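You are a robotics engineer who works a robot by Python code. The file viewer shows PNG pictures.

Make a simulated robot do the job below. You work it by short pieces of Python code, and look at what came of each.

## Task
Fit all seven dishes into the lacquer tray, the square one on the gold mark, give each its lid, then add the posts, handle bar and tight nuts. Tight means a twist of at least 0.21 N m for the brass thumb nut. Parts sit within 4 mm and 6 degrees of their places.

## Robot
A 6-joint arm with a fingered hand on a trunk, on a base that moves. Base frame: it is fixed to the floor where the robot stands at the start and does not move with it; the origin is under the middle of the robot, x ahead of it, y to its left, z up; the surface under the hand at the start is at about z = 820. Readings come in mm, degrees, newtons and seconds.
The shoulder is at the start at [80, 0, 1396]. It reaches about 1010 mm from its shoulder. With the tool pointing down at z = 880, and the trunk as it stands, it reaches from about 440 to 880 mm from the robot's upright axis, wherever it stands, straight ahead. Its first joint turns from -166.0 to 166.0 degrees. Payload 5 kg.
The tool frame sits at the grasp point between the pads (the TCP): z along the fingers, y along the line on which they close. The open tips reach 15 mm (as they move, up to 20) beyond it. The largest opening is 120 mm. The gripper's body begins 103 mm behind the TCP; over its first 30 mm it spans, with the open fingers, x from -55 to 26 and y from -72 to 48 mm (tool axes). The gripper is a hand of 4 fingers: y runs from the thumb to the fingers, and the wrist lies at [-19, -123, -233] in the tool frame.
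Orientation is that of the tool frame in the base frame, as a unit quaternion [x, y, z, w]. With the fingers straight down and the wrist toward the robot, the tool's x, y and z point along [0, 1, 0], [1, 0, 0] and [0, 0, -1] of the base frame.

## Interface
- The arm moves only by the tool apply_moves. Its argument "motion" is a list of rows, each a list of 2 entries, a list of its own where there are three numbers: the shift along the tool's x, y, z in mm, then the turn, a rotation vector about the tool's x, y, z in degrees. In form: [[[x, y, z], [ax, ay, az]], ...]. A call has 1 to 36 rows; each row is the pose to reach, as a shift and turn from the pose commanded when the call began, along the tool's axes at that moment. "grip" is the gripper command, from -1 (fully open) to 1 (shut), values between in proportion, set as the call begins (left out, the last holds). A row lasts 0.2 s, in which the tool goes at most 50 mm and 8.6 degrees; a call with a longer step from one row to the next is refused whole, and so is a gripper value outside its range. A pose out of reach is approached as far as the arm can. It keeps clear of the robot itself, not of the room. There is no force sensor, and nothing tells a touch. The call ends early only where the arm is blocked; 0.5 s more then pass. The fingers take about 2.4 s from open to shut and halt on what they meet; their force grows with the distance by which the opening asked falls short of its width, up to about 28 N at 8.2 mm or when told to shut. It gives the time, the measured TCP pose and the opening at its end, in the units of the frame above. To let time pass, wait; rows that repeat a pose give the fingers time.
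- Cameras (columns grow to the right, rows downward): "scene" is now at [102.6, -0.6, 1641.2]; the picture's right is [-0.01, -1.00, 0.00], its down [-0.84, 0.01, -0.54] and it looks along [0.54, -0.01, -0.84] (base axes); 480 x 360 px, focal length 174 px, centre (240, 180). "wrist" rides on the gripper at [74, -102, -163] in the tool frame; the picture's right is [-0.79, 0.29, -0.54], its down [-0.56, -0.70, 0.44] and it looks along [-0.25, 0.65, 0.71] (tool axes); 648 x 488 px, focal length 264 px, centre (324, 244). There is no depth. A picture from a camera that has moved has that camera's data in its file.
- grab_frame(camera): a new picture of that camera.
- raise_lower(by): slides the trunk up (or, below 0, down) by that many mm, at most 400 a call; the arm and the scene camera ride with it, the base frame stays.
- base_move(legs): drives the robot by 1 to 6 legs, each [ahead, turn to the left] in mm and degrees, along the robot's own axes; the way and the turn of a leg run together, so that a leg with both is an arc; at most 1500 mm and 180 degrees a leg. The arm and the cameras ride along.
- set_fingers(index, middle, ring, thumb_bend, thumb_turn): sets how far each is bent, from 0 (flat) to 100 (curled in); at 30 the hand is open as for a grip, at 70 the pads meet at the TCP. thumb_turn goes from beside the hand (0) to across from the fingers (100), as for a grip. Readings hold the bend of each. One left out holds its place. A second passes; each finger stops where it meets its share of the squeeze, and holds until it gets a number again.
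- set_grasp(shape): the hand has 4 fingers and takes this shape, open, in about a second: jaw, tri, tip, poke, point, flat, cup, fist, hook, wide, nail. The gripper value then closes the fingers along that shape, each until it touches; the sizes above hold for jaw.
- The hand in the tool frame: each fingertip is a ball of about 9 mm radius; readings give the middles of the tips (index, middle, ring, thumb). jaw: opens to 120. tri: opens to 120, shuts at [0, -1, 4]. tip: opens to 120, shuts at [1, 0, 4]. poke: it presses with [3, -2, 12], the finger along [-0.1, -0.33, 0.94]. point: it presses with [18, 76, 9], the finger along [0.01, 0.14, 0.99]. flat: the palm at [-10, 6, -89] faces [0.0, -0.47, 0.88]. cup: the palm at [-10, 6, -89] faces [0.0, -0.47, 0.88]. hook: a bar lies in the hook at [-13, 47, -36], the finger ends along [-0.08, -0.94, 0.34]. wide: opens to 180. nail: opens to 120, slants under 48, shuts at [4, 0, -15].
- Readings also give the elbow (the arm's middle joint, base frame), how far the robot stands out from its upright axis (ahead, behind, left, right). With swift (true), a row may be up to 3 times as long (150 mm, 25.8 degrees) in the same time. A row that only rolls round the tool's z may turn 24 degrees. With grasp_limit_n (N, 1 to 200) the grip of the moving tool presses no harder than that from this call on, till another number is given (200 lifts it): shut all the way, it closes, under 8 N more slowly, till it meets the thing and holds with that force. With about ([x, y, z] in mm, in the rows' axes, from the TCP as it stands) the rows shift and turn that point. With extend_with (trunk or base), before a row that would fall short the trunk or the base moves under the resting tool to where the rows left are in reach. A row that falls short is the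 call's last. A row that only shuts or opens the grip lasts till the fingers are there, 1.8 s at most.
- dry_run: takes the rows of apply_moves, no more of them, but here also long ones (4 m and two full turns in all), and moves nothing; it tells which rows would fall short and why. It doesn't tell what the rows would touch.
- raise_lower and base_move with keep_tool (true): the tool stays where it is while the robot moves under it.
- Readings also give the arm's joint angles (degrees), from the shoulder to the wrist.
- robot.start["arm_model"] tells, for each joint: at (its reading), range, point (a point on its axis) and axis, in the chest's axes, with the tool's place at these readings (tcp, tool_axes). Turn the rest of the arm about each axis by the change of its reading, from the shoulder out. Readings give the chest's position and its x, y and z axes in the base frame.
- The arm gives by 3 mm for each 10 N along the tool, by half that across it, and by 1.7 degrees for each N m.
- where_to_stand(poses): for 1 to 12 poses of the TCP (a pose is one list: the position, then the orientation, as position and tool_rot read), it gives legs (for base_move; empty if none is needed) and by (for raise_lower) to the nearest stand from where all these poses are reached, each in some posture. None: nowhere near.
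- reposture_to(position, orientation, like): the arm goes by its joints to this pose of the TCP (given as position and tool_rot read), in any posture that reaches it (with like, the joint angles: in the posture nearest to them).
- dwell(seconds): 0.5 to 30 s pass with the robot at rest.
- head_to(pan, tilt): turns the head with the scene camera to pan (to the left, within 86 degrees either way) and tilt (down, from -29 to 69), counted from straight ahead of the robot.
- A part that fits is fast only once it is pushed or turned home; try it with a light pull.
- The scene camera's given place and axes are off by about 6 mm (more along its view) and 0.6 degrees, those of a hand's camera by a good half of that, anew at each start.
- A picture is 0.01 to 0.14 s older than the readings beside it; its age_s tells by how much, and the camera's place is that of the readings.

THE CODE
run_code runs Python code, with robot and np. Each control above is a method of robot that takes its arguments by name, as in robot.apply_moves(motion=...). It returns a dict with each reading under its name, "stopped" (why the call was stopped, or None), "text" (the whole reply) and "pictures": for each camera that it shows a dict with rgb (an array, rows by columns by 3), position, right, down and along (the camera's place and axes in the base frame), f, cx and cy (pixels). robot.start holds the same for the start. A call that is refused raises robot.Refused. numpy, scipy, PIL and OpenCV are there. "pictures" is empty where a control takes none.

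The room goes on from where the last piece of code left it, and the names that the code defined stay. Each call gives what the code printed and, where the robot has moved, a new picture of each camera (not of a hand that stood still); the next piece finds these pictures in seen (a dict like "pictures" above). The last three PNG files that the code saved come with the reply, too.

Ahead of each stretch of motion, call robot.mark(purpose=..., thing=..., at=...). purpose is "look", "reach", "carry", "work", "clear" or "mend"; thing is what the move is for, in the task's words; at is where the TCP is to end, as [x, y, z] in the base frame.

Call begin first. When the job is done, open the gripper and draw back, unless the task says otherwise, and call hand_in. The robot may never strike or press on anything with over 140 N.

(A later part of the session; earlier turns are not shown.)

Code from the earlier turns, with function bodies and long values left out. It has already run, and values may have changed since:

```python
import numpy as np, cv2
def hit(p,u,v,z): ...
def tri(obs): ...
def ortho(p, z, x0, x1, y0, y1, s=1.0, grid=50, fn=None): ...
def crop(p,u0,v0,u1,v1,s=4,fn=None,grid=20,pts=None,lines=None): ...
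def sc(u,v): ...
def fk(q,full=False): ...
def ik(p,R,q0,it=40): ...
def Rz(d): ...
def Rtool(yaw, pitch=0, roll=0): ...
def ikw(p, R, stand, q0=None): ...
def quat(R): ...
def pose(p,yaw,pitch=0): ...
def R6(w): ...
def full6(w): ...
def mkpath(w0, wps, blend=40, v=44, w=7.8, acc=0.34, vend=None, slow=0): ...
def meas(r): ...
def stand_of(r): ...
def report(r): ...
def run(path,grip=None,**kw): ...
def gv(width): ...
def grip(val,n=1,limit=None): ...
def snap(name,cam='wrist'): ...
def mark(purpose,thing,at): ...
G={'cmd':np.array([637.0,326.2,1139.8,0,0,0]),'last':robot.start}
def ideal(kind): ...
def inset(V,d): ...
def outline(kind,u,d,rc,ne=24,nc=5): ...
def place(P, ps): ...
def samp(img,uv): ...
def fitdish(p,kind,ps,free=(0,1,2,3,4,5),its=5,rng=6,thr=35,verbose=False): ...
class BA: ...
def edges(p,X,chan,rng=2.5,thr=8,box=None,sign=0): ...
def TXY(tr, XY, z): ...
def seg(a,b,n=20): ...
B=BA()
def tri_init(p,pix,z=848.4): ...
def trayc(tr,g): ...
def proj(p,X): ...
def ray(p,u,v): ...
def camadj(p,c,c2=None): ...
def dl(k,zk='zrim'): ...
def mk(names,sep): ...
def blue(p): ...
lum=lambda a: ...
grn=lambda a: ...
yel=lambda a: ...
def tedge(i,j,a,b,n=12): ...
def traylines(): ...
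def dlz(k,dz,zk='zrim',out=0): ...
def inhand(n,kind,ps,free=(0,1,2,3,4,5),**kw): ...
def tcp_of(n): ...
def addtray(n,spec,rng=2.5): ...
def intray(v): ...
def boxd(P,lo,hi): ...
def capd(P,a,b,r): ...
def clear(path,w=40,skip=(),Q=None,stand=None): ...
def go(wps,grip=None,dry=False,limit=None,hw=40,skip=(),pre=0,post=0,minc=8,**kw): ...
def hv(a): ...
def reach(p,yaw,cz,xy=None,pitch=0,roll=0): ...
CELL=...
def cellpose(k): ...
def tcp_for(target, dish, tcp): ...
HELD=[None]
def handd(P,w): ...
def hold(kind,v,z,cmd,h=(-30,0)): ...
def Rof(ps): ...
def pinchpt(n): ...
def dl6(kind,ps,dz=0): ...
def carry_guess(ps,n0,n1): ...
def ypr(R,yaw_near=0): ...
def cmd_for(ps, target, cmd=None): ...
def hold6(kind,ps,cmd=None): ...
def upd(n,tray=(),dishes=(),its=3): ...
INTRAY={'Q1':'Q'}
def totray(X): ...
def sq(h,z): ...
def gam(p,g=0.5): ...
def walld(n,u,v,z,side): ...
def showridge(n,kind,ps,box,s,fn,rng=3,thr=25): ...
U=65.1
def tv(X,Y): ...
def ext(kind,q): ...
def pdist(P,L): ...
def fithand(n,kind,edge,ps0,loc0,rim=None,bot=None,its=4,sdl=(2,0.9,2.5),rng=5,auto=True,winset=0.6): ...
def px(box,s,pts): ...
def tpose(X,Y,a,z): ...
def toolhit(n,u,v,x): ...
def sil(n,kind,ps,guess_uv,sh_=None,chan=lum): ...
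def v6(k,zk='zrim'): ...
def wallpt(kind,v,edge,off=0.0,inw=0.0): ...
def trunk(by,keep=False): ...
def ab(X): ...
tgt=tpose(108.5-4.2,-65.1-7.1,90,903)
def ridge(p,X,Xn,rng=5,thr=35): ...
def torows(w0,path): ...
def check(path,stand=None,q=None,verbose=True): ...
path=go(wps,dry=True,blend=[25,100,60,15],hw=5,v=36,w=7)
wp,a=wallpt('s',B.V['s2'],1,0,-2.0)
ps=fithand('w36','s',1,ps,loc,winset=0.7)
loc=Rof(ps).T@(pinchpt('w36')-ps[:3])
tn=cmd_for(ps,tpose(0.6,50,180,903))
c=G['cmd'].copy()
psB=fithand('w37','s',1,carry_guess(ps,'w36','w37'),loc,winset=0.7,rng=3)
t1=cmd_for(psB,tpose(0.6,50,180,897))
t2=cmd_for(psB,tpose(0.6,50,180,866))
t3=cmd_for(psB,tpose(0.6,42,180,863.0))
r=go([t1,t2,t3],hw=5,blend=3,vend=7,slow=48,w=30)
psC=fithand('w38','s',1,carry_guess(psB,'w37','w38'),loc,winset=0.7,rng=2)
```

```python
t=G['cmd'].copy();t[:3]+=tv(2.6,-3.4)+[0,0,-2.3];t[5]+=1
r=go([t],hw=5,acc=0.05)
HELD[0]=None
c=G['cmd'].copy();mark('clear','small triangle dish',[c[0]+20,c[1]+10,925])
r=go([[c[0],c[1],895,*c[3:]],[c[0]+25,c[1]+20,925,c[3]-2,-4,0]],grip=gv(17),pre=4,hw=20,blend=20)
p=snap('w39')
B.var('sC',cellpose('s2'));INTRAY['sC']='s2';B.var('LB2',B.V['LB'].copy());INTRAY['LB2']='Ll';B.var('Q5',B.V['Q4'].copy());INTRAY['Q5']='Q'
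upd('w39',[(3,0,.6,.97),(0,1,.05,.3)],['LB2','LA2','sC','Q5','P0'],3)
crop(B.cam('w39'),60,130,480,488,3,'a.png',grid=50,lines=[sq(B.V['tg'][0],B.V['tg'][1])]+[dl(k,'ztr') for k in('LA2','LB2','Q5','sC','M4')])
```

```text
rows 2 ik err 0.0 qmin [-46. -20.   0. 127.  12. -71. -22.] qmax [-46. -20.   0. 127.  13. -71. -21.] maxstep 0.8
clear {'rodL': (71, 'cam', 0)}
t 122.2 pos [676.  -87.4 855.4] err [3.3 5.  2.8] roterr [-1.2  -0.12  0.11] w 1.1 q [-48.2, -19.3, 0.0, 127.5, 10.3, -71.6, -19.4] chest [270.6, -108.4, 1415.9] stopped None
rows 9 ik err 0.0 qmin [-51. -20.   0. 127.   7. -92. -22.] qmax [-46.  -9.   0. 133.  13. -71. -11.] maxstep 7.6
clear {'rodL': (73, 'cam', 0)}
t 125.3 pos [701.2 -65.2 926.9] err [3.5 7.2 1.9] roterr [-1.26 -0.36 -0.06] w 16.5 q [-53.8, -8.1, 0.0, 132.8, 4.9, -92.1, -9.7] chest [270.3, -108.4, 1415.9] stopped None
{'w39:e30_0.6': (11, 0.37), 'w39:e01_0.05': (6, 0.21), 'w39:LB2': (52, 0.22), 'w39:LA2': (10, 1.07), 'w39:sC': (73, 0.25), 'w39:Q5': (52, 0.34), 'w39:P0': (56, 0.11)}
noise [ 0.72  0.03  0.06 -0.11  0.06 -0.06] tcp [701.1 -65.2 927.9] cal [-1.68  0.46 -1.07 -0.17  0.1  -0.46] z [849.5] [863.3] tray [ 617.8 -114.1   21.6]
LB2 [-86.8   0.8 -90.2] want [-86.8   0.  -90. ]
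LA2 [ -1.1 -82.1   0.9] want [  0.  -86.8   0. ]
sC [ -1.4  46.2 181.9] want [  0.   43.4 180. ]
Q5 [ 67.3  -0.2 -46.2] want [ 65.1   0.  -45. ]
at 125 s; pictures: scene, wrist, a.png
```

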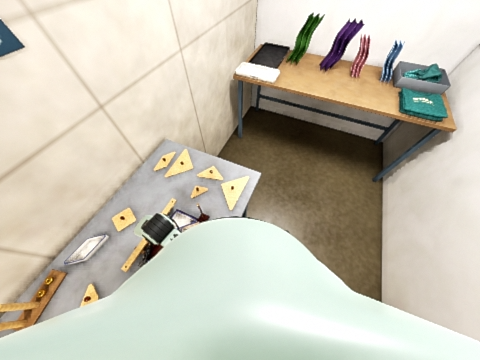

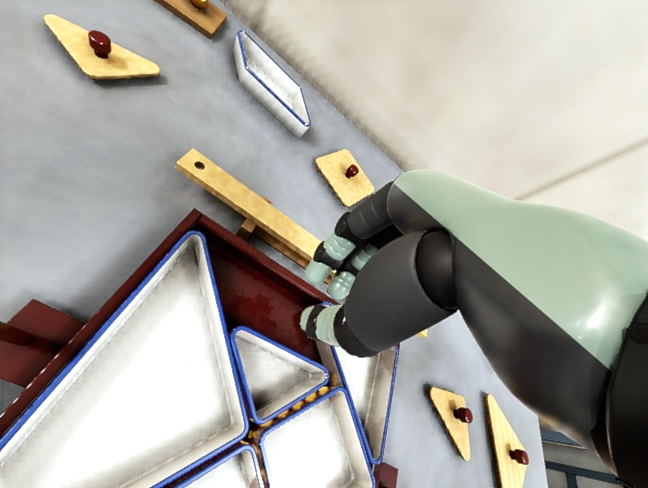

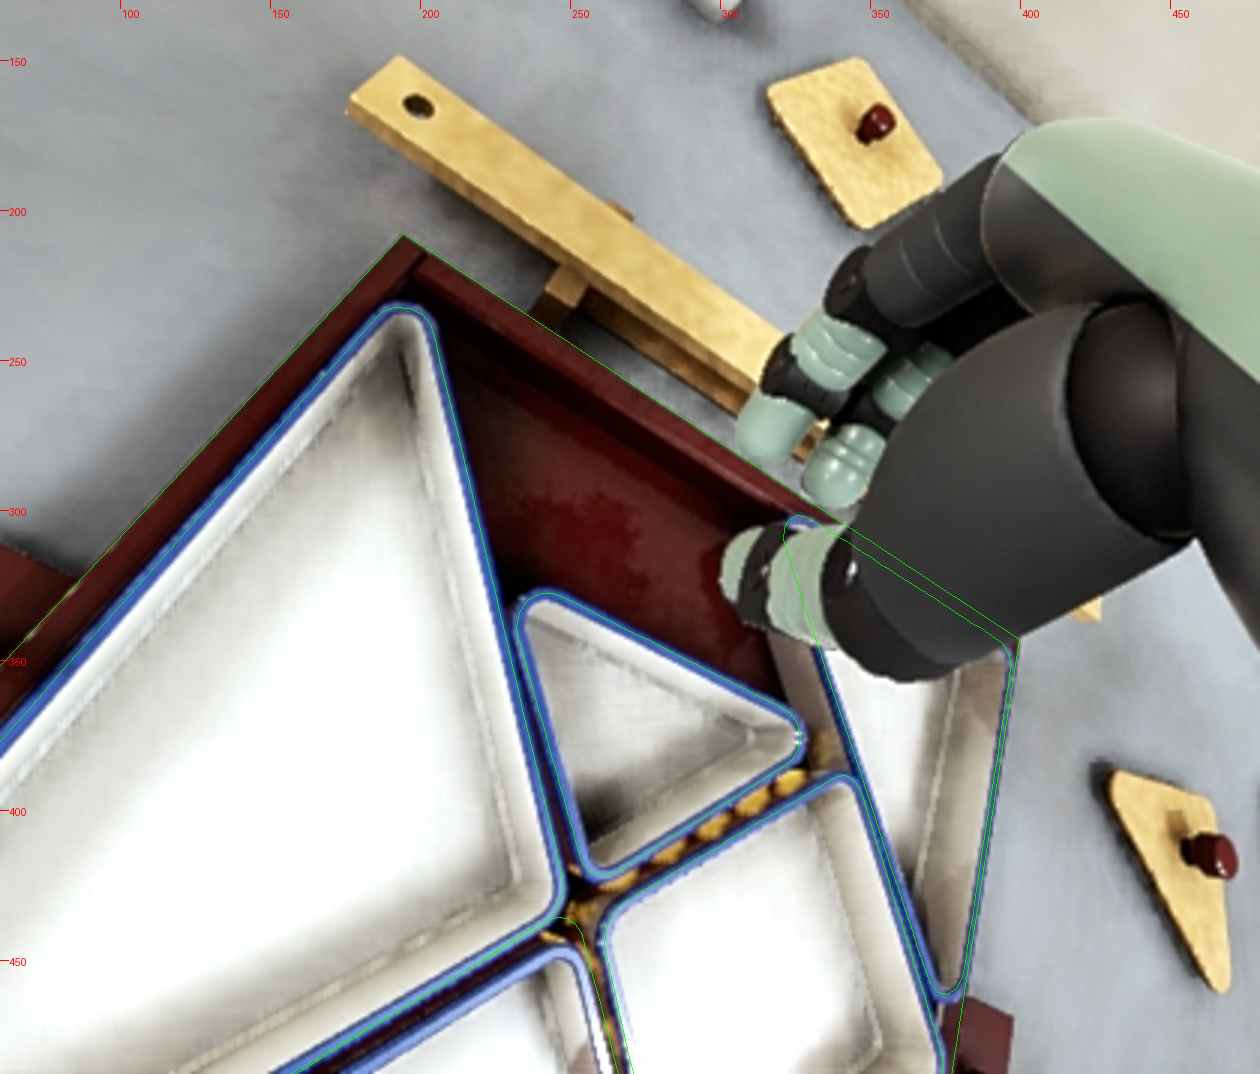

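```python
B.blocks.pop('w39:LA2');B.V['LA2']=B.V['LA'].copy();B.solve()
G['cmd'][:3]-=tv(2.6,-3.4)+[0,0,-2.3];G['cmd'][5]-=1;report(G['last'])
STD=('time_s','position','tool_rot','width','shape','bend','fingertips','joint angles','elbow','trunk travel','robot x','stands out','chest ','head pan','joints allow')
def run(path,grip=None,**kw):
    for i in range(0,len(path),36):
        part=path[i:i+36]
        a=dict(motion=torows(G['cmd'],part),**kw)
        if grip is not None and i==0: a['grip']=float(grip)
        r=robot.apply_moves(**a);G['cmd']=part[-1].copy();G['last']=r
        ex=[l for l in r['text'].split('\n') if not l.startswith(STD)]
        if r['stopped'] or ex:
            print('NOTE',ex);report(r);raise RuntimeError('move fell short')
    report(r);return r
def dry(ws):
    ws=[full6(w) for w in ws];t=robot.dry_run(motion=torows(G['cmd'],ws))['text'];return t.split('\nfingertips')[0]
for pit in(1.3,-5,-15):
    print(pit,dry([[672.7,-92.4,852.6,23,pit,-0.85]]),reach([672.7,-92.4,852.6],23,1416,None,pit))
```

```text
t 125.3 pos [701.2 -65.2 926.9] err [ 1.3  3.5 -0.4] roterr [-0.32 -0.   -0.13] w 16.5 q [-53.8, -8.1, 0.0, 132.8, 4.9, -92.1, -9.7] chest [270.3, -108.4, 1415.9] stopped None
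1.3 would fall short: row 1 (row 1: the arm would meet the robot's body; short by 5.0 mm and 0.0 degrees; the last pose is in reach with the trunk moved by -50.0 mm; with extend_with the robot looks for a place from which the rows are in reach) (0.0, [-45.0, -20.0, 0.0, 127.0, 14.0, -71.0, -22.0])
-5 every row is in reach (0.0, [-47.0, -16.0, 0.0, 126.0, 11.0, -80.0, -19.0])
-15 every row is in reach (0.0, [-50.0, -9.0, 0.0, 123.0, 6.0, -93.0, -16.0])
at 125 s; pictures: scene, wrist
```

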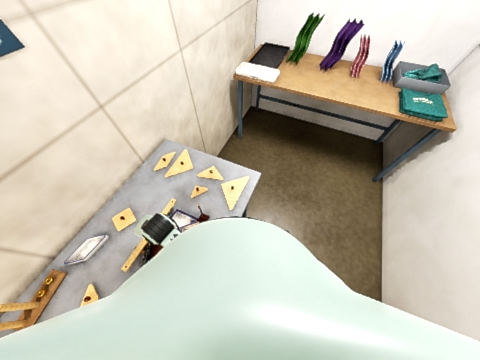

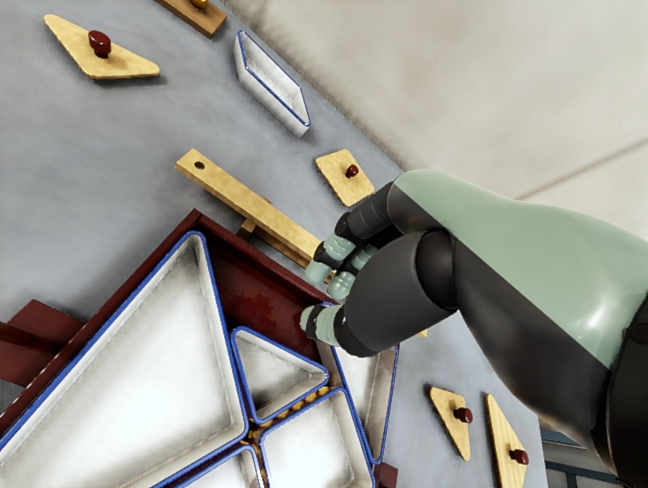

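```python
_go=go
def go(wps,grip=None,dry=False,limit=None,hw=40,skip=(),pre=0,post=0,minc=8,**kw):
    path=mkpath(G['cmd'],wps,**kw)
    if pre: path=np.r_[[G['cmd']]*pre,path]
    if post: path=np.r_[path,[path[-1]]*post]
    e,Q=check(path);c=clear(path,hw,skip,Q)
    t=robot.dry_run(motion=torows(G['cmd'],path if len(path)<=36 else path[np.linspace(0,len(path)-1,36).astype(int)]))['text'].split('\nfingertips')[0]
    print('clear',c,t)
    if dry: return path
    if not t.startswith('every row'): raise RuntimeError('out of reach')
    if c and min(v[0] for v in c.values())<minc: raise RuntimeError('too close')
    return run(path,grip,**({'grasp_limit_n':limit} if limit else {}))
def TW(X,Y,z,yaw,pitch=0,roll=0):
    # waypoint from tray coordinates, less the arm's present tracking error
    return np.r_[TXY(B.V['tray'],[X,Y],z)[0]-G.get('err',0),B.V['tray'][2]+yaw,pitch,roll]
G['err']=np.array([1.3,2.5,0.5])
mark('mend','small triangle dish',TW(0.5,55,857,0))
r=go([TW(-1.5,64,885,0,-8),TW(-1.5,64,857,0,-8),TW(0.8,55,857,0,-8)],hw=20,blend=[20,3],vend=5,slow=20,w=20)
p=snap('w40');B.var('sD',B.V['sC']+np.r_[tv(2,-3.5)[:2],-1.5]);INTRAY['sD']='s2'
upd('w40',[(3,0,.6,.97),(0,1,.05,.3)],['LB2','sD','Q5'],3);print(r['fingertips'])
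crop(B.cam('w40'),170,140,470,460,3.5,'a.png',grid=50,lines=[dl(k,'ztr') for k in('LB2','Q5','sD')])
```

```text
rows 8 ik err 0.0 qmin [-52. -15.   0. 126.   6. -92. -17.] qmax [-47.  -9.   0. 132.   9. -84. -11.] maxstep 2.2
clear {'rodL': (69, 'cam', 5)} every row is in reach
t 127.2 pos [671.4 -93.7 857.2] err [3.4 3.3 0.7] roterr [-0.16  0.06 -0.38] w 16.5 q [-48.5, -14.3, 0.0, 126.7, 7.9, -84.4, -15.6] chest [270.5, -108.4, 1415.9] stopped None
{'w40:e30_0.6': (11, 0.14), 'w40:e01_0.05': (7, 0.69), 'w40:LB2': (60, 0.26), 'w40:sD': (45, 0.74), 'w40:Q5': (57, 0.52)}
noise [ 0.17 -0.79 -0.98 -0.04 -0.17 -0.02] tcp [670.4 -93.6 857.8] cal [-1.56  0.38 -1.09 -0.18  0.07 -0.46] z [849.5] [863.2] tray [ 617.8 -114.1   21.6]
LB2 [-86.5   0.7 -90.3] want [-86.8   0.  -90. ]
sD [ -2.2  43.5 182.2] want [  0.   43.4 180. ]
Q5 [ 67.5  -0.5 -46. ] want [ 65.1   0.  -45. ]
[[11.3, 17.0, 4.1], [-12.9, 17.6, 4.3], [-32.3, -8.2, -65.7], [-0.1, -17.7, 4.7]]
at 127 s; pictures: scene, wrist, a.png
```

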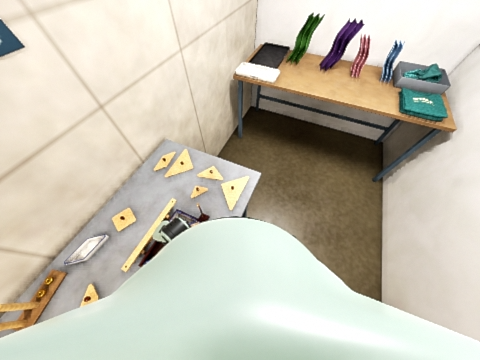

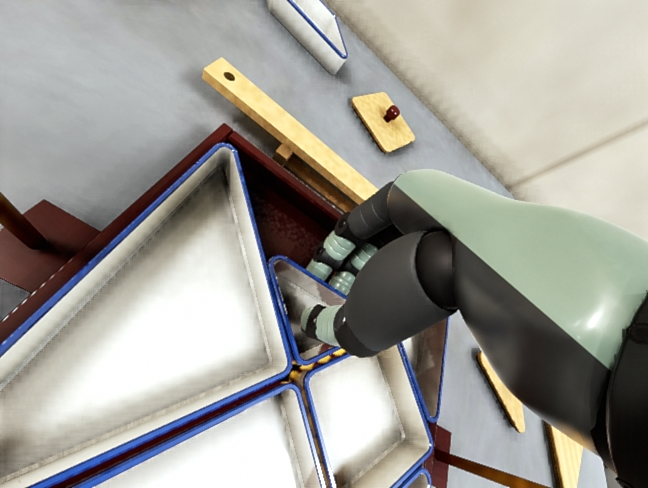

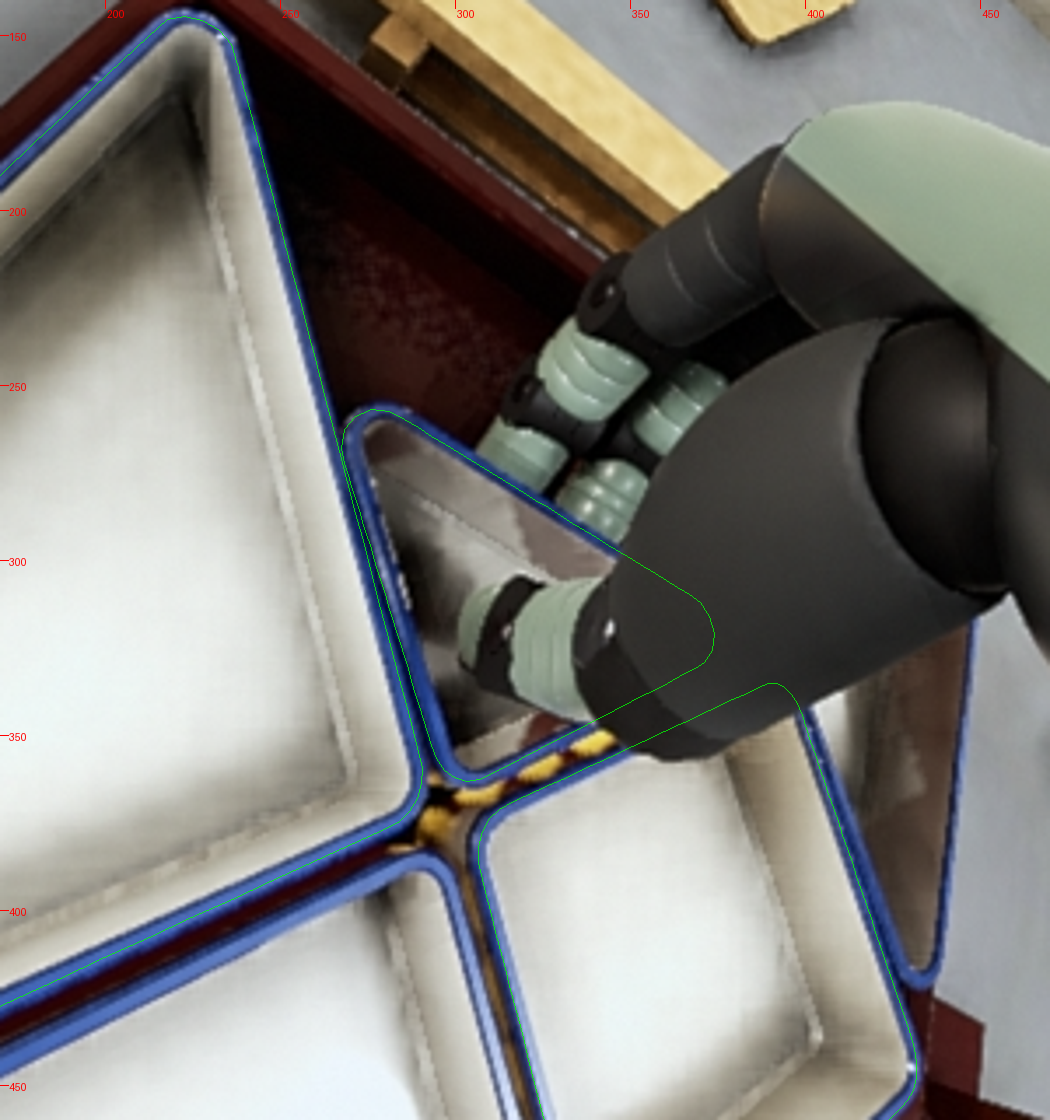

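```python
B.blocks.pop('w40:sD');B.solve()
c=G['cmd'].copy();t=c.copy();t[:3]+=tv(2.2,-2.6);t[3]-=1
u=t.copy();u[:3]+=tv(0,4)+[0,0,3]
u2=u.copy();u2[2]=895
r=run(np.array([0.5*(c+t),t,t,t]))
p=snap('w41')
wpP,aP=wallpt('P',B.V['P0'],3,0,-2);print(wpP,aP)
mark('reach','parallelogram dish',[*wpP,846])
r=go([u,u2,TW(-25,95,925,-2,-8)],hw=20,blend=[2,20])
p=snap('w42');B.V['sD']=cellpose('s2')
upd('w42',[(3,0,.6,.97),(0,1,.05,.3)],['LB2','sD','Q5'],3)
crop(B.cam('w42'),100,170,470,488,3.5,'a.png',grid=50,lines=[dl(k,'ztr') for k in('LB2','Q5','sD','M4')])
```

```text
t 128.5 pos [666.6 -97.6 858.1] err [0.3 2.4 1.6] roterr [-0.17 -0.12 -0.04] w 18.0 q [-48.1, -14.9, 0.0, 127.2, 7.7, -84.3, -15.3] chest [270.8, -108.3, 1415.9] stopped None
[953.40678773 209.78121498] 16.1044096643011
rows 5 ik err 0.0 qmin [-55. -14.   0. 128.   4. -97. -16.] qmax [-47.  -6.   0. 132.   8. -86.  -7.] maxstep 4.1
clear {'rodL': (76, 'cam', 0)} every row is in reach
t 129.9 pos [697.8 -55.3 923.7] err [ 2.2  3.  -0.8] roterr [-0.33 -0.07 -0.01] w 15.9 q [-56.0, -5.5, 0.0, 131.0, 3.4, -96.8, -6.3] chest [270.6, -108.4, 1415.9] stopped None
{'w42:e30_0.6': (11, 0.38), 'w42:e01_0.05': (6, 0.47), 'w42:LB2': (53, 0.28), 'w42:sD': (63, 0.6), 'w42:Q5': (45, 0.64)}
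noise [ 0.99  0.85 -0.56 -0.14  0.07  0.02] tcp [698.4 -55.3 924.4] cal [-1.53  0.41 -1.   -0.18  0.06 -0.45] z [849.4] [863.1] tray [ 617.8 -114.    21.6]
LB2 [-86.7   1.2 -90.2] want [-86.8   0.  -90. ]
sD [  1.6  40.1 179.3] want [  0.   43.4 180. ]
Q5 [ 66.9   0.1 -46.1] want [ 65.1   0.  -45. ]
at 130 s; pictures: scene, wrist, a.png
```

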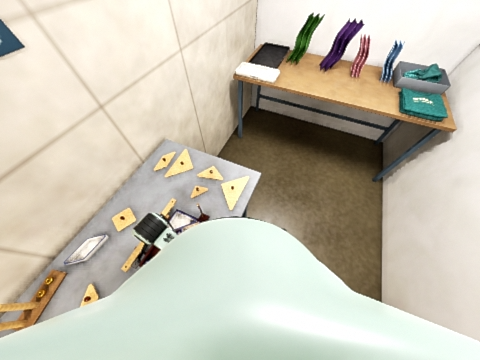

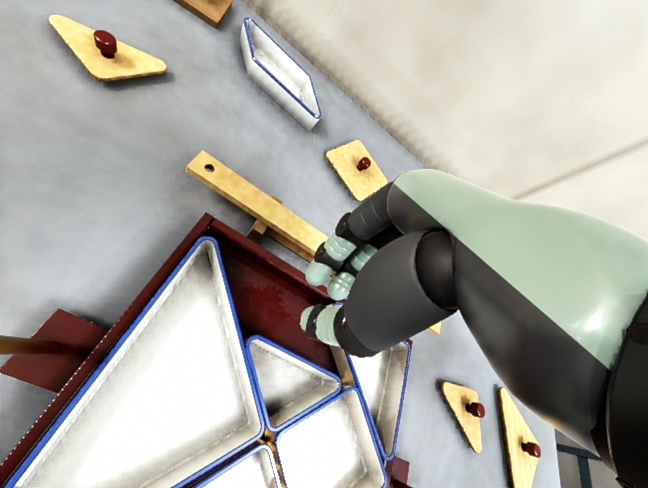

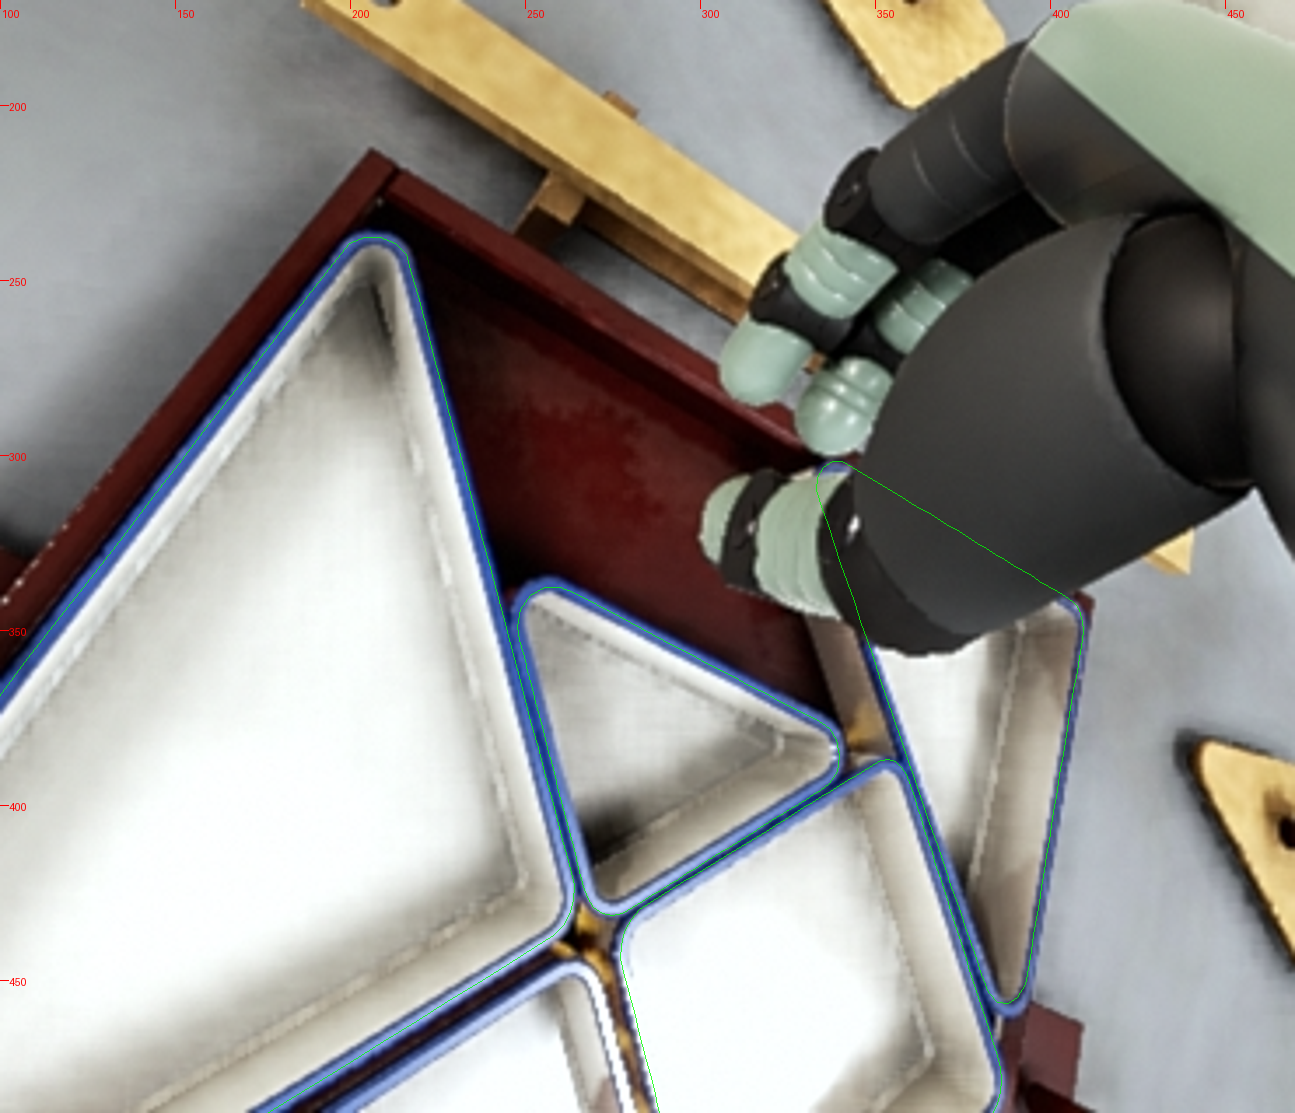

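```python
for k in('w42:sD','w42:Q5','w40:Q5'): B.blocks.pop(k)
B.solve()
wp,a=wallpt('P',B.V['P0'],3,0,-1.5);print(wp,a)
r=go([[*(wp+[-15,-15]),915,a,-3],[*(wp-[1,1.5]),878,a,-3]],hw=20,blend=35)
p=snap('w43');upd('w43',[],['P0'],2)
crop(B.cam('w43'),0,0,648,488,2,'a.png',grid=50,lines=[dl('P0')]);print(wallpt('P',B.V['P0'],3,0,-1.5),r['fingertips'])
```

```text
[952.91410972 209.69986408] 16.117016890173034
rows 12 ik err 0.0 qmin [-76.  -5.   0.  61. -10. -96.  -6.] qmax [-56.  36.   0. 130.   4. -65.  17.] maxstep 9.7
clear {'rodL': (52, 'arm', 7)} every row is in reach
t 132.9 pos [953.7 210.6 876.3] err [ 1.8  2.4 -1.7] roterr [-0.34  0.14 -0.17] w 15.9 q [-75.9, 37.1, 0.0, 59.7, -10.0, -64.5, 17.6] chest [270.8, -108.1, 1415.9] stopped None
{'w43:P0': (98, 0.17)}
noise [-0.25 -0.26 -0.28  0.03 -0.03  0.06] tcp [953.9 210.8 877. ] cal [-1.64  0.41 -1.07 -0.18  0.08 -0.45] z [849.4] [863.1] tray [ 617.8 -114.    21.6]
(array([952.92184148, 209.5355947 ]), np.float64(16.186656304510905)) [[11.5, 17.2, 3.9], [-11.9, 16.8, 5.3], [-32.3, -8.2, -65.7], [-0.1, -17.7, 4.7]]
at 133 s; pictures: scene, wrist, a.png
```

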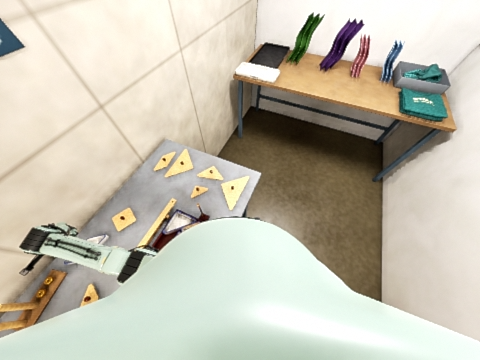

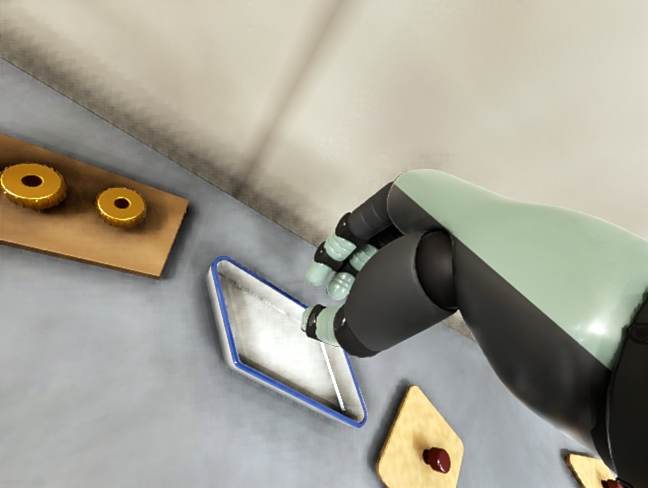

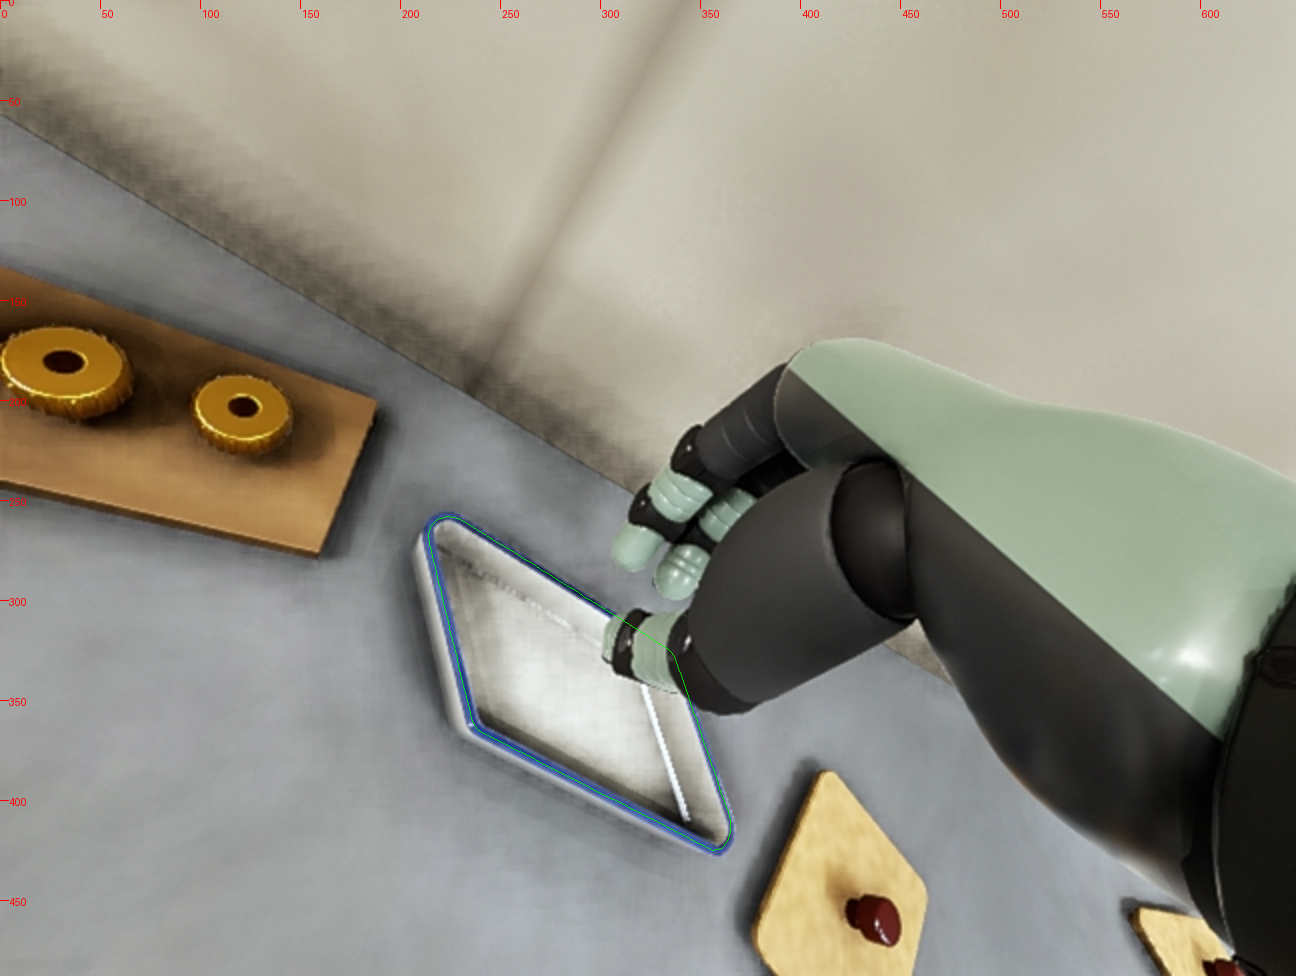

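```python
import inspect
import os
print(os.getcwd())
p=B.cam('w43')
print(B.V['P0'], CELL, U)
O=outline('P',*B.V['sh'])[0]
print(ideal('P')*65.2)
from PIL import Image
crop(p,0,0,648,488,2,'v.png',grid=40,lines=[dl('P0')])
print(wallpt('P',B.V['P0'],3,0,-1.5), tcp_of('w43')[0], pinchpt('w43'))
```

```text
/workdir/runs/start0
[922.79330975 200.79005549  16.1866563 ] {'Q': (1, 0, -45), 'M': (1.3333333333333333, 1.3333333333333333, -45), 's1': (1.6666666666666667, -1, 90), 's2': (0, 0.6666666666666666, 180), 'P': (-0.5, 1.5, 0), 'Ln': (0, -1.3333333333333333, 0), 'Ll': (-1.3333333333333333, 0, -90)} 65.1
[[ 32.6  97.8]
 [-32.6  32.6]
 [-32.6 -97.8]
 [ 32.6 -32.6]]
(array([952.92184148, 209.5355947 ]), np.float64(16.186656304510905)) [953.87334953 210.77151685 876.95672549] [953.33452348 210.43655851 872.3344999 ]
at 133 s; pictures: v.png
```

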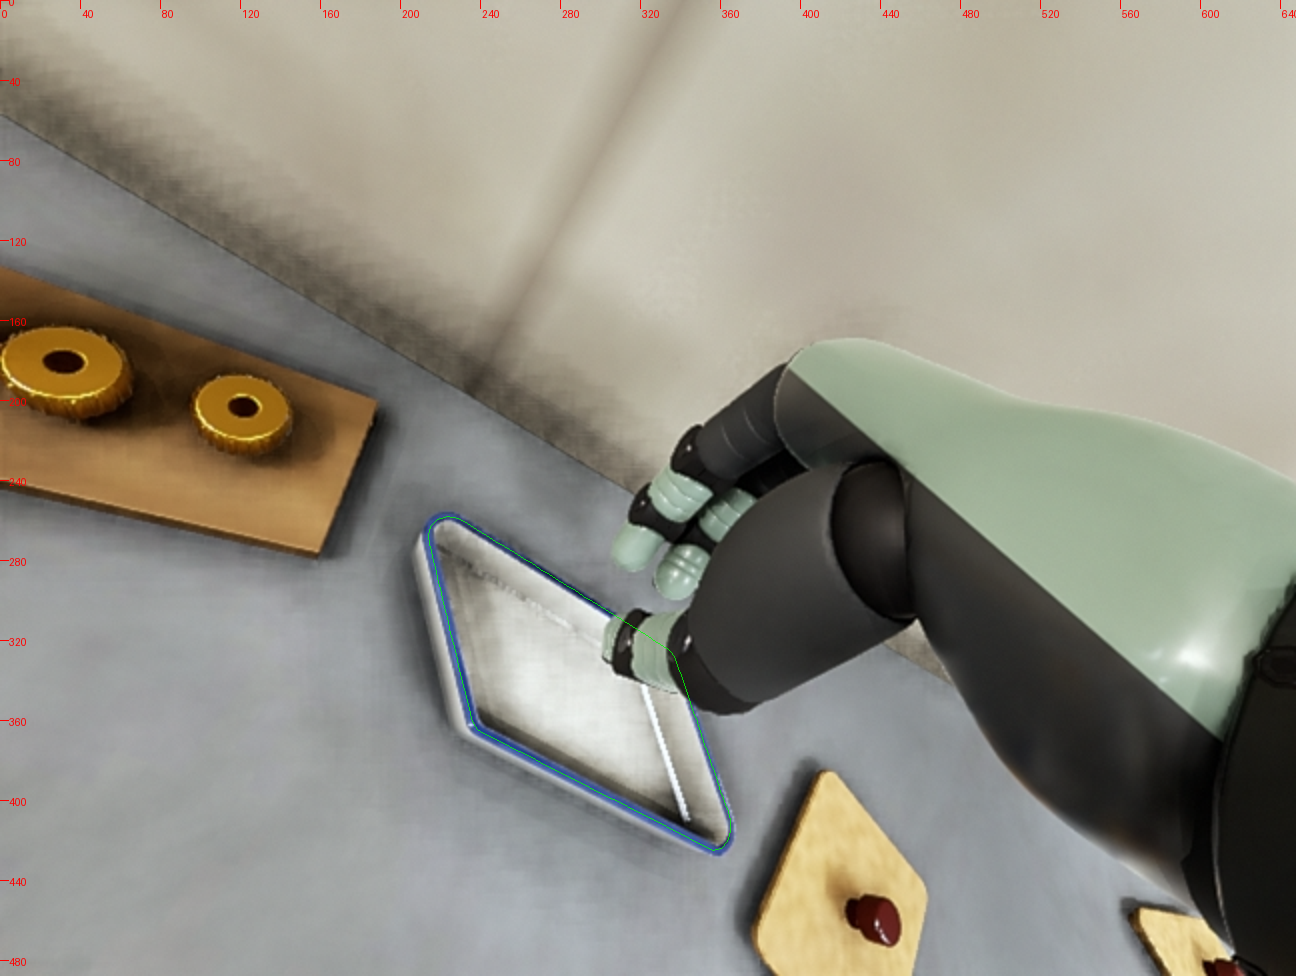

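```python
mark('reach','parallelogram dish',[953,209.5,847])
c=G['cmd'].copy();c[:3]=[951.2,207.2,847.8]
go([c],v=70)
grip(1,n=2)
snap('w44')
print(G['last']['text'])
```

```text
rows 2 ik err 0.0 qmin [-76.  36.   0.  56. -10. -62.  18.] qmax [-76.  36.   0.  59. -10. -60.  18.] maxstep 2.4
clear {'rodL': (65, 'arm', 1)} every row is in reach
t 133.8 pos [953.4 209.4 845.7] err [ 2.2  2.2 -2.1] roterr [-0.36  0.3  -0.17] w 15.9 q [-75.8, 37.1, 0.0, 54.8, -10.4, -59.6, 18.5] chest [270.9, -108.2, 1416.0] stopped None
t 135.7 pos [953.9 208.1 846.6] err [ 2.7  0.9 -1.2] roterr [-0.31 -0.02 -0.17] w 0.0 q [-75.7, 37.0, 0.0, 55.0, -10.4, -59.5, 18.4] chest [271.1, -108.0, 1415.9] stopped None
time_s: 135.7
position: [953.9, 208.1, 846.6]
tool_rot: [0.602, 0.798, -0.023, -0.014]
width: 0.0
shape: tri
bend: [70.0, 71.0, 100.0, 70.0, 100.0]
fingertips: [[10.8, 5.8, 5.2], [-10.8, 7.9, 4.1], [-32.6, -7.4, -74.6], [0.2, -9.1, 3.4]]
joint angles: [-75.7, 37.0, 0.0, 55.0, -10.4, -59.5, 18.4]
elbow: [563.9, -18.4, 1112.3]
joints allow a turn about the tool's z of: [40.0, -50.0]
trunk travel left (down, up): [-694.0, 146.0]
robot x, y, heading: [273.3, -105.3, -43.9]
stands out: [343.0, 296.0, 760.0, 338.0]
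chest position: [271.1, -108.0, 1415.9]
chest axes: [[0.7202, -0.6937, -0.0001], [0.6937, 0.7202, -0.0004], [0.0003, 0.0002, 1.0]]
head pan, tilt: [-0.6, 57.6]
at 136 s; pictures: scene, wrist
```

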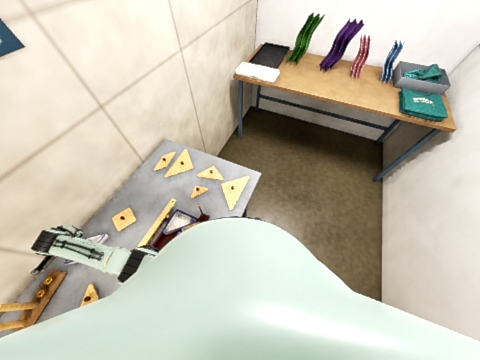

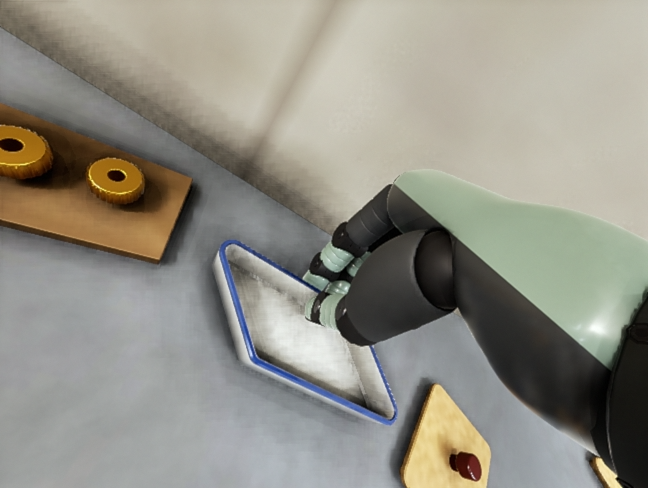

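```python
v=B.V['P0'];ps=np.array([v[0],v[1],849.4,v[2],0,0])
loc=Rof(ps).T@(pinchpt('w44')-ps[:3]);print(loc)
ps44=fithand('w44','P',3,ps,loc,winset=0.7)
crop(B.cam('w44'),190,210,430,450,4,'v.png',lines=[dl6('P',ps44)])
tgt=tpose(-32.55,97.65,0,903)
c=cmd_for(ps44,tgt);print(c)
hold6('P',ps44)
c0=G['cmd'].copy()
path=go([c0+[0,0,62,0,0,0],c+[0,0,8,0,0,0],c],dry=True)
print(len(path))
```

```text
Traceback (most recent call last):
  File "code79", line 2, in <module>
    loc=Rof(ps).T@(pinchpt('w44')-ps[:3]);print(loc)
                   ~~~~~~~^^^^^^^
  File "code31", line 4, in pinchpt
    p,R=tcp_of(n);f=np.array(PIC[n]['read']['fingertips']);m=(f[3]+(f[0]+f[1])/2)/2 if PIC[n]['read']['shape']!='tip' else (f[3]+f[0])/2
        ~~~~~~^^^
  File "code19", line 11, in tcp_of
    p=camadj(PIC[n],np.zeros(6),B.V['n_'+n]);Rc=np.array([p['right'],p['down'],p['along']]).T
                                ~~~^^^^^^^^
KeyError: 'n_w44'
at 136 s; pictures: none, as the robot has not moved
```

```python
B.cam('w44')
v=B.V['P0'];ps=np.array([v[0],v[1],849.4,v[2],0,0])
loc=Rof(ps).T@(pinchpt('w44')-ps[:3]);print(loc)
ps44=fithand('w44','P',3,ps,loc,winset=0.7)
crop(B.cam('w44'),190,210,430,450,4,'v.png',lines=[dl6('P',ps44)])
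tgt=tpose(-32.55,97.65,0,903)
c=cmd_for(ps44,tgt);print(c)
hold6('P',ps44)
c0=G['cmd'].copy()
path=go([c0+[0,0,62,0,0,0],c+[0,0,8,0,0,0],c],dry=True)
print(len(path))
```

```text
[31.90131148 -1.15410027 -5.66184561]
dish [925.7, 199.9, 851.6, 18.6, -0.1, 1.3] sd [0.2, 0.2, 0.5, 0.2, 0.4, 0.7] n 104 rms 0.25 pinch along/out/z [-0.4 -0.3 -1.5] tilt(fwd-down,roll) [1.3 0.3] tray [-178.4  401.9   -3. ]
[ 7.21784951e+02 -3.91752042e+01  8.99810345e+02  1.90960238e+01
 -1.68729424e+00 -3.05425011e-01]
rows 12 ik err 0.0 qmin [-76.  -8.   0.  58. -10. -85.  -5.] qmax [-57.  36.   0. 127.   3. -62.  18.] maxstep 10.6
clear {'rodL': (51, 'arm', 4)} every row is in reach
12
at 136 s; pictures: scene, wrist, v.png
```

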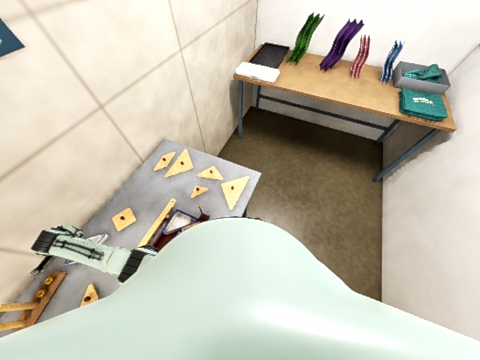

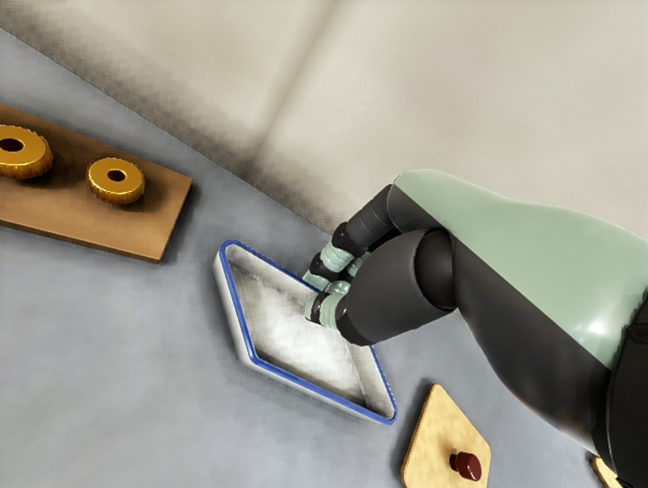

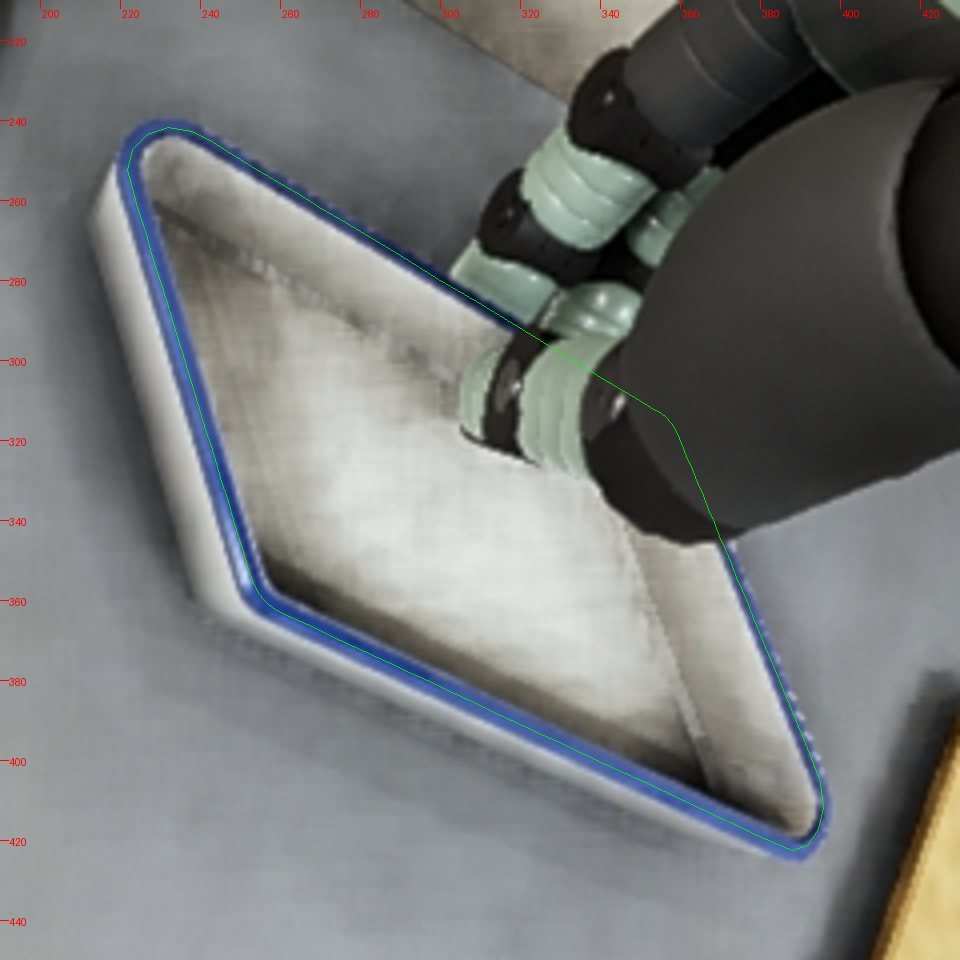

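```python
mark('carry','parallelogram dish',[722,-39,868])
c=cmd_for(ps44,tpose(-32.55,97.65,0,903));c[4]=-1;c[5]=0
go([c0+[0,0,62,0,0,0],c+[0,0,8,0,0,0],c])
snap('w45');B.cam('w45')
g=carry_guess(ps44,'w44','w45');print(g)
crop(B.cam('w45'),130,170,530,488,3,'v.png',lines=[dl6('P',g)]+[dl(k,'ztr') for k in INTRAY if k in B.V]+[sq(139,853.5),sq(130,853.5)])
print(INTRAY)
```

```text
rows 12 ik err 0.0 qmin [-76.  -9.   0.  58. -10. -84.  -5.] qmax [-57.  36.   0. 127.   4. -62.  18.] maxstep 10.7
clear {'rodL': (50, 'arm', 4)} every row is in reach
t 139.3 pos [723.3 -36.5 901.6] err [1.5 2.7 1.8] roterr [-0.6   0.13 -0.38] w 0.0 q [-58.2, -8.0, 0.0, 126.8, 2.3, -83.2, -4.1] chest [270.7, -108.3, 1415.9] stopped None
[ 6.95580002e+02 -4.74548774e+01  9.03380004e+02  2.14077869e+01
  3.38458920e-01 -3.92585257e-01]
{'Q1': 'Q', 'Q2': 'Q', 'M1': 'M', 'Q3': 'Q', 'sA': 's1', 'M2': 'M', 'Q4': 'Q', 'M3': 'M', 'M4': 'M', 'LA': 'Ln', 'sB': 's1', 'LB': 'Ll', 'LA2': 'Ln', 'sC': 's2', 'LB2': 'Ll', 'Q5': 'Q', 'sD': 's2'}
at 139 s; pictures: scene, wrist, v.png
```

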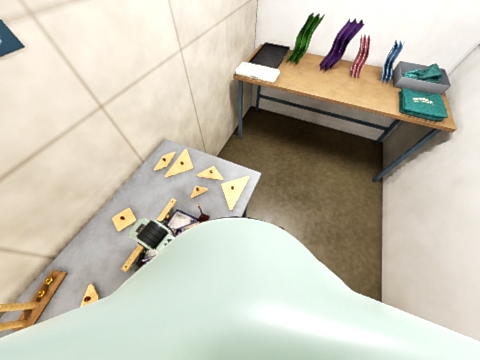

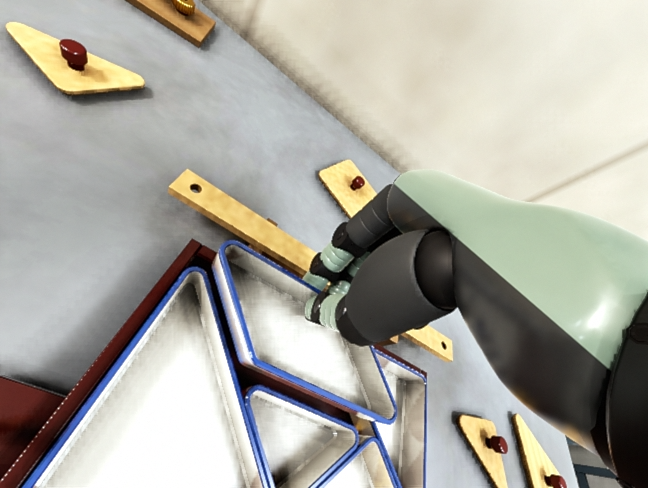

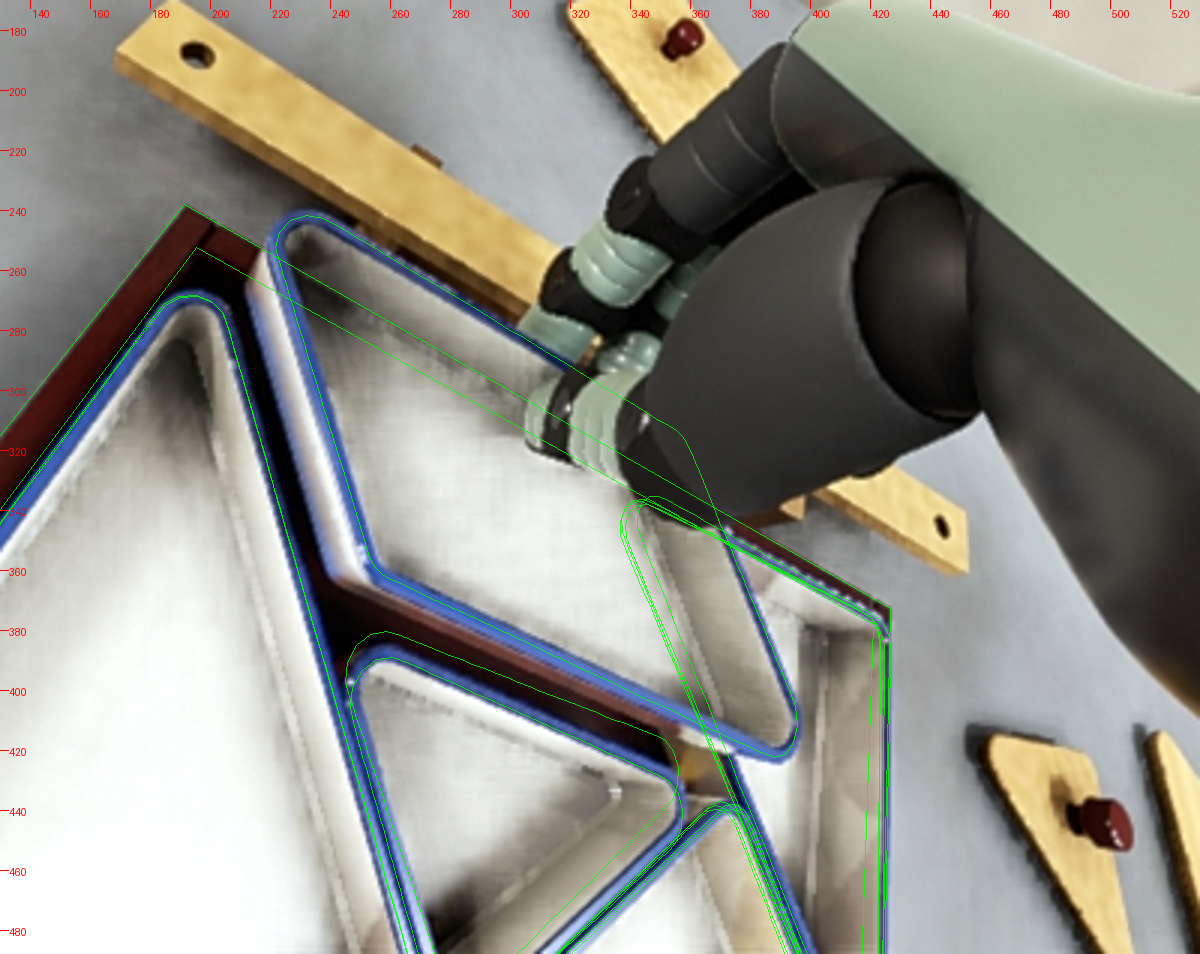

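```python
upd('w45',[(0,3,0.03,0.4)],['LB2','sD'])
ps45=fithand('w45','P',3,g,loc,winset=0.7)
ext('P',ps45)
for k in ['LB2','sD','M4','Q5']:
    X=totray(dl(k,'ztr'));print(k,intray(B.V[k]).round(1),X[:,0].min().round(1),X[:,0].max().round(1),X[:,1].min().round(1),X[:,1].max().round(1))
crop(B.cam('w45'),130,220,450,488,4,'v.png',lines=[dl6('P',ps45)]+[dl(k,'ztr') for k in ['LB2','sD','M4','Q5']]+[sq(139,853.5),sq(130,853.5)])
```

```text
{'w45:e03_0.03': (11, 0.5), 'w45:LB2': (36, 0.42), 'w45:sD': (51, 0.49)}
noise [-0.65  0.02  0.38  0.01 -0.08  0.22] tcp [724.3 -36.4 899.6] cal [-1.69  0.46 -1.   -0.18  0.09 -0.44] z [849.3] [863.1] tray [ 617.8 -114.1   21.6]
LB2 [-86.6   1.1 -90.1] want [-86.8   0.  -90. ]
sD [ -0.4  40.8 179.4] want [  0.   43.4 180. ]
dish [695.4, -47.1, 901.9, 21.6, 0.8, -0.5] sd [0.3, 0.2, 0.6, 0.2, 0.4, 0.7] n 103 rms 0.29 pinch along/out/z [-0.5 -0.4 -1. ] tilt(fwd-down,roll) [-0.7  0.6] tray [-33.7  96.8  -0. ]
bottom minX [-115.3  119.   873.9] maxX [ 47.3  75.3 871.9] minY [ 37.1  66.5 871.8] maxY [-105.1  127.7  873.9] z 871.8 874.0
LB2 [-86.6   1.1 -90.1] -128.3 -6.0 -112.7 115.0
sD [ -0.4  40.8 179.4] -49.1 48.6 3.6 60.9
M4 [ 86.6  87.1 -44.8] 16.0 128.2 16.7 128.6
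Q5 [ 67.4  -0.  -46.2] 8.5 126.3 -58.9 58.9
at 139 s; pictures: v.png
```

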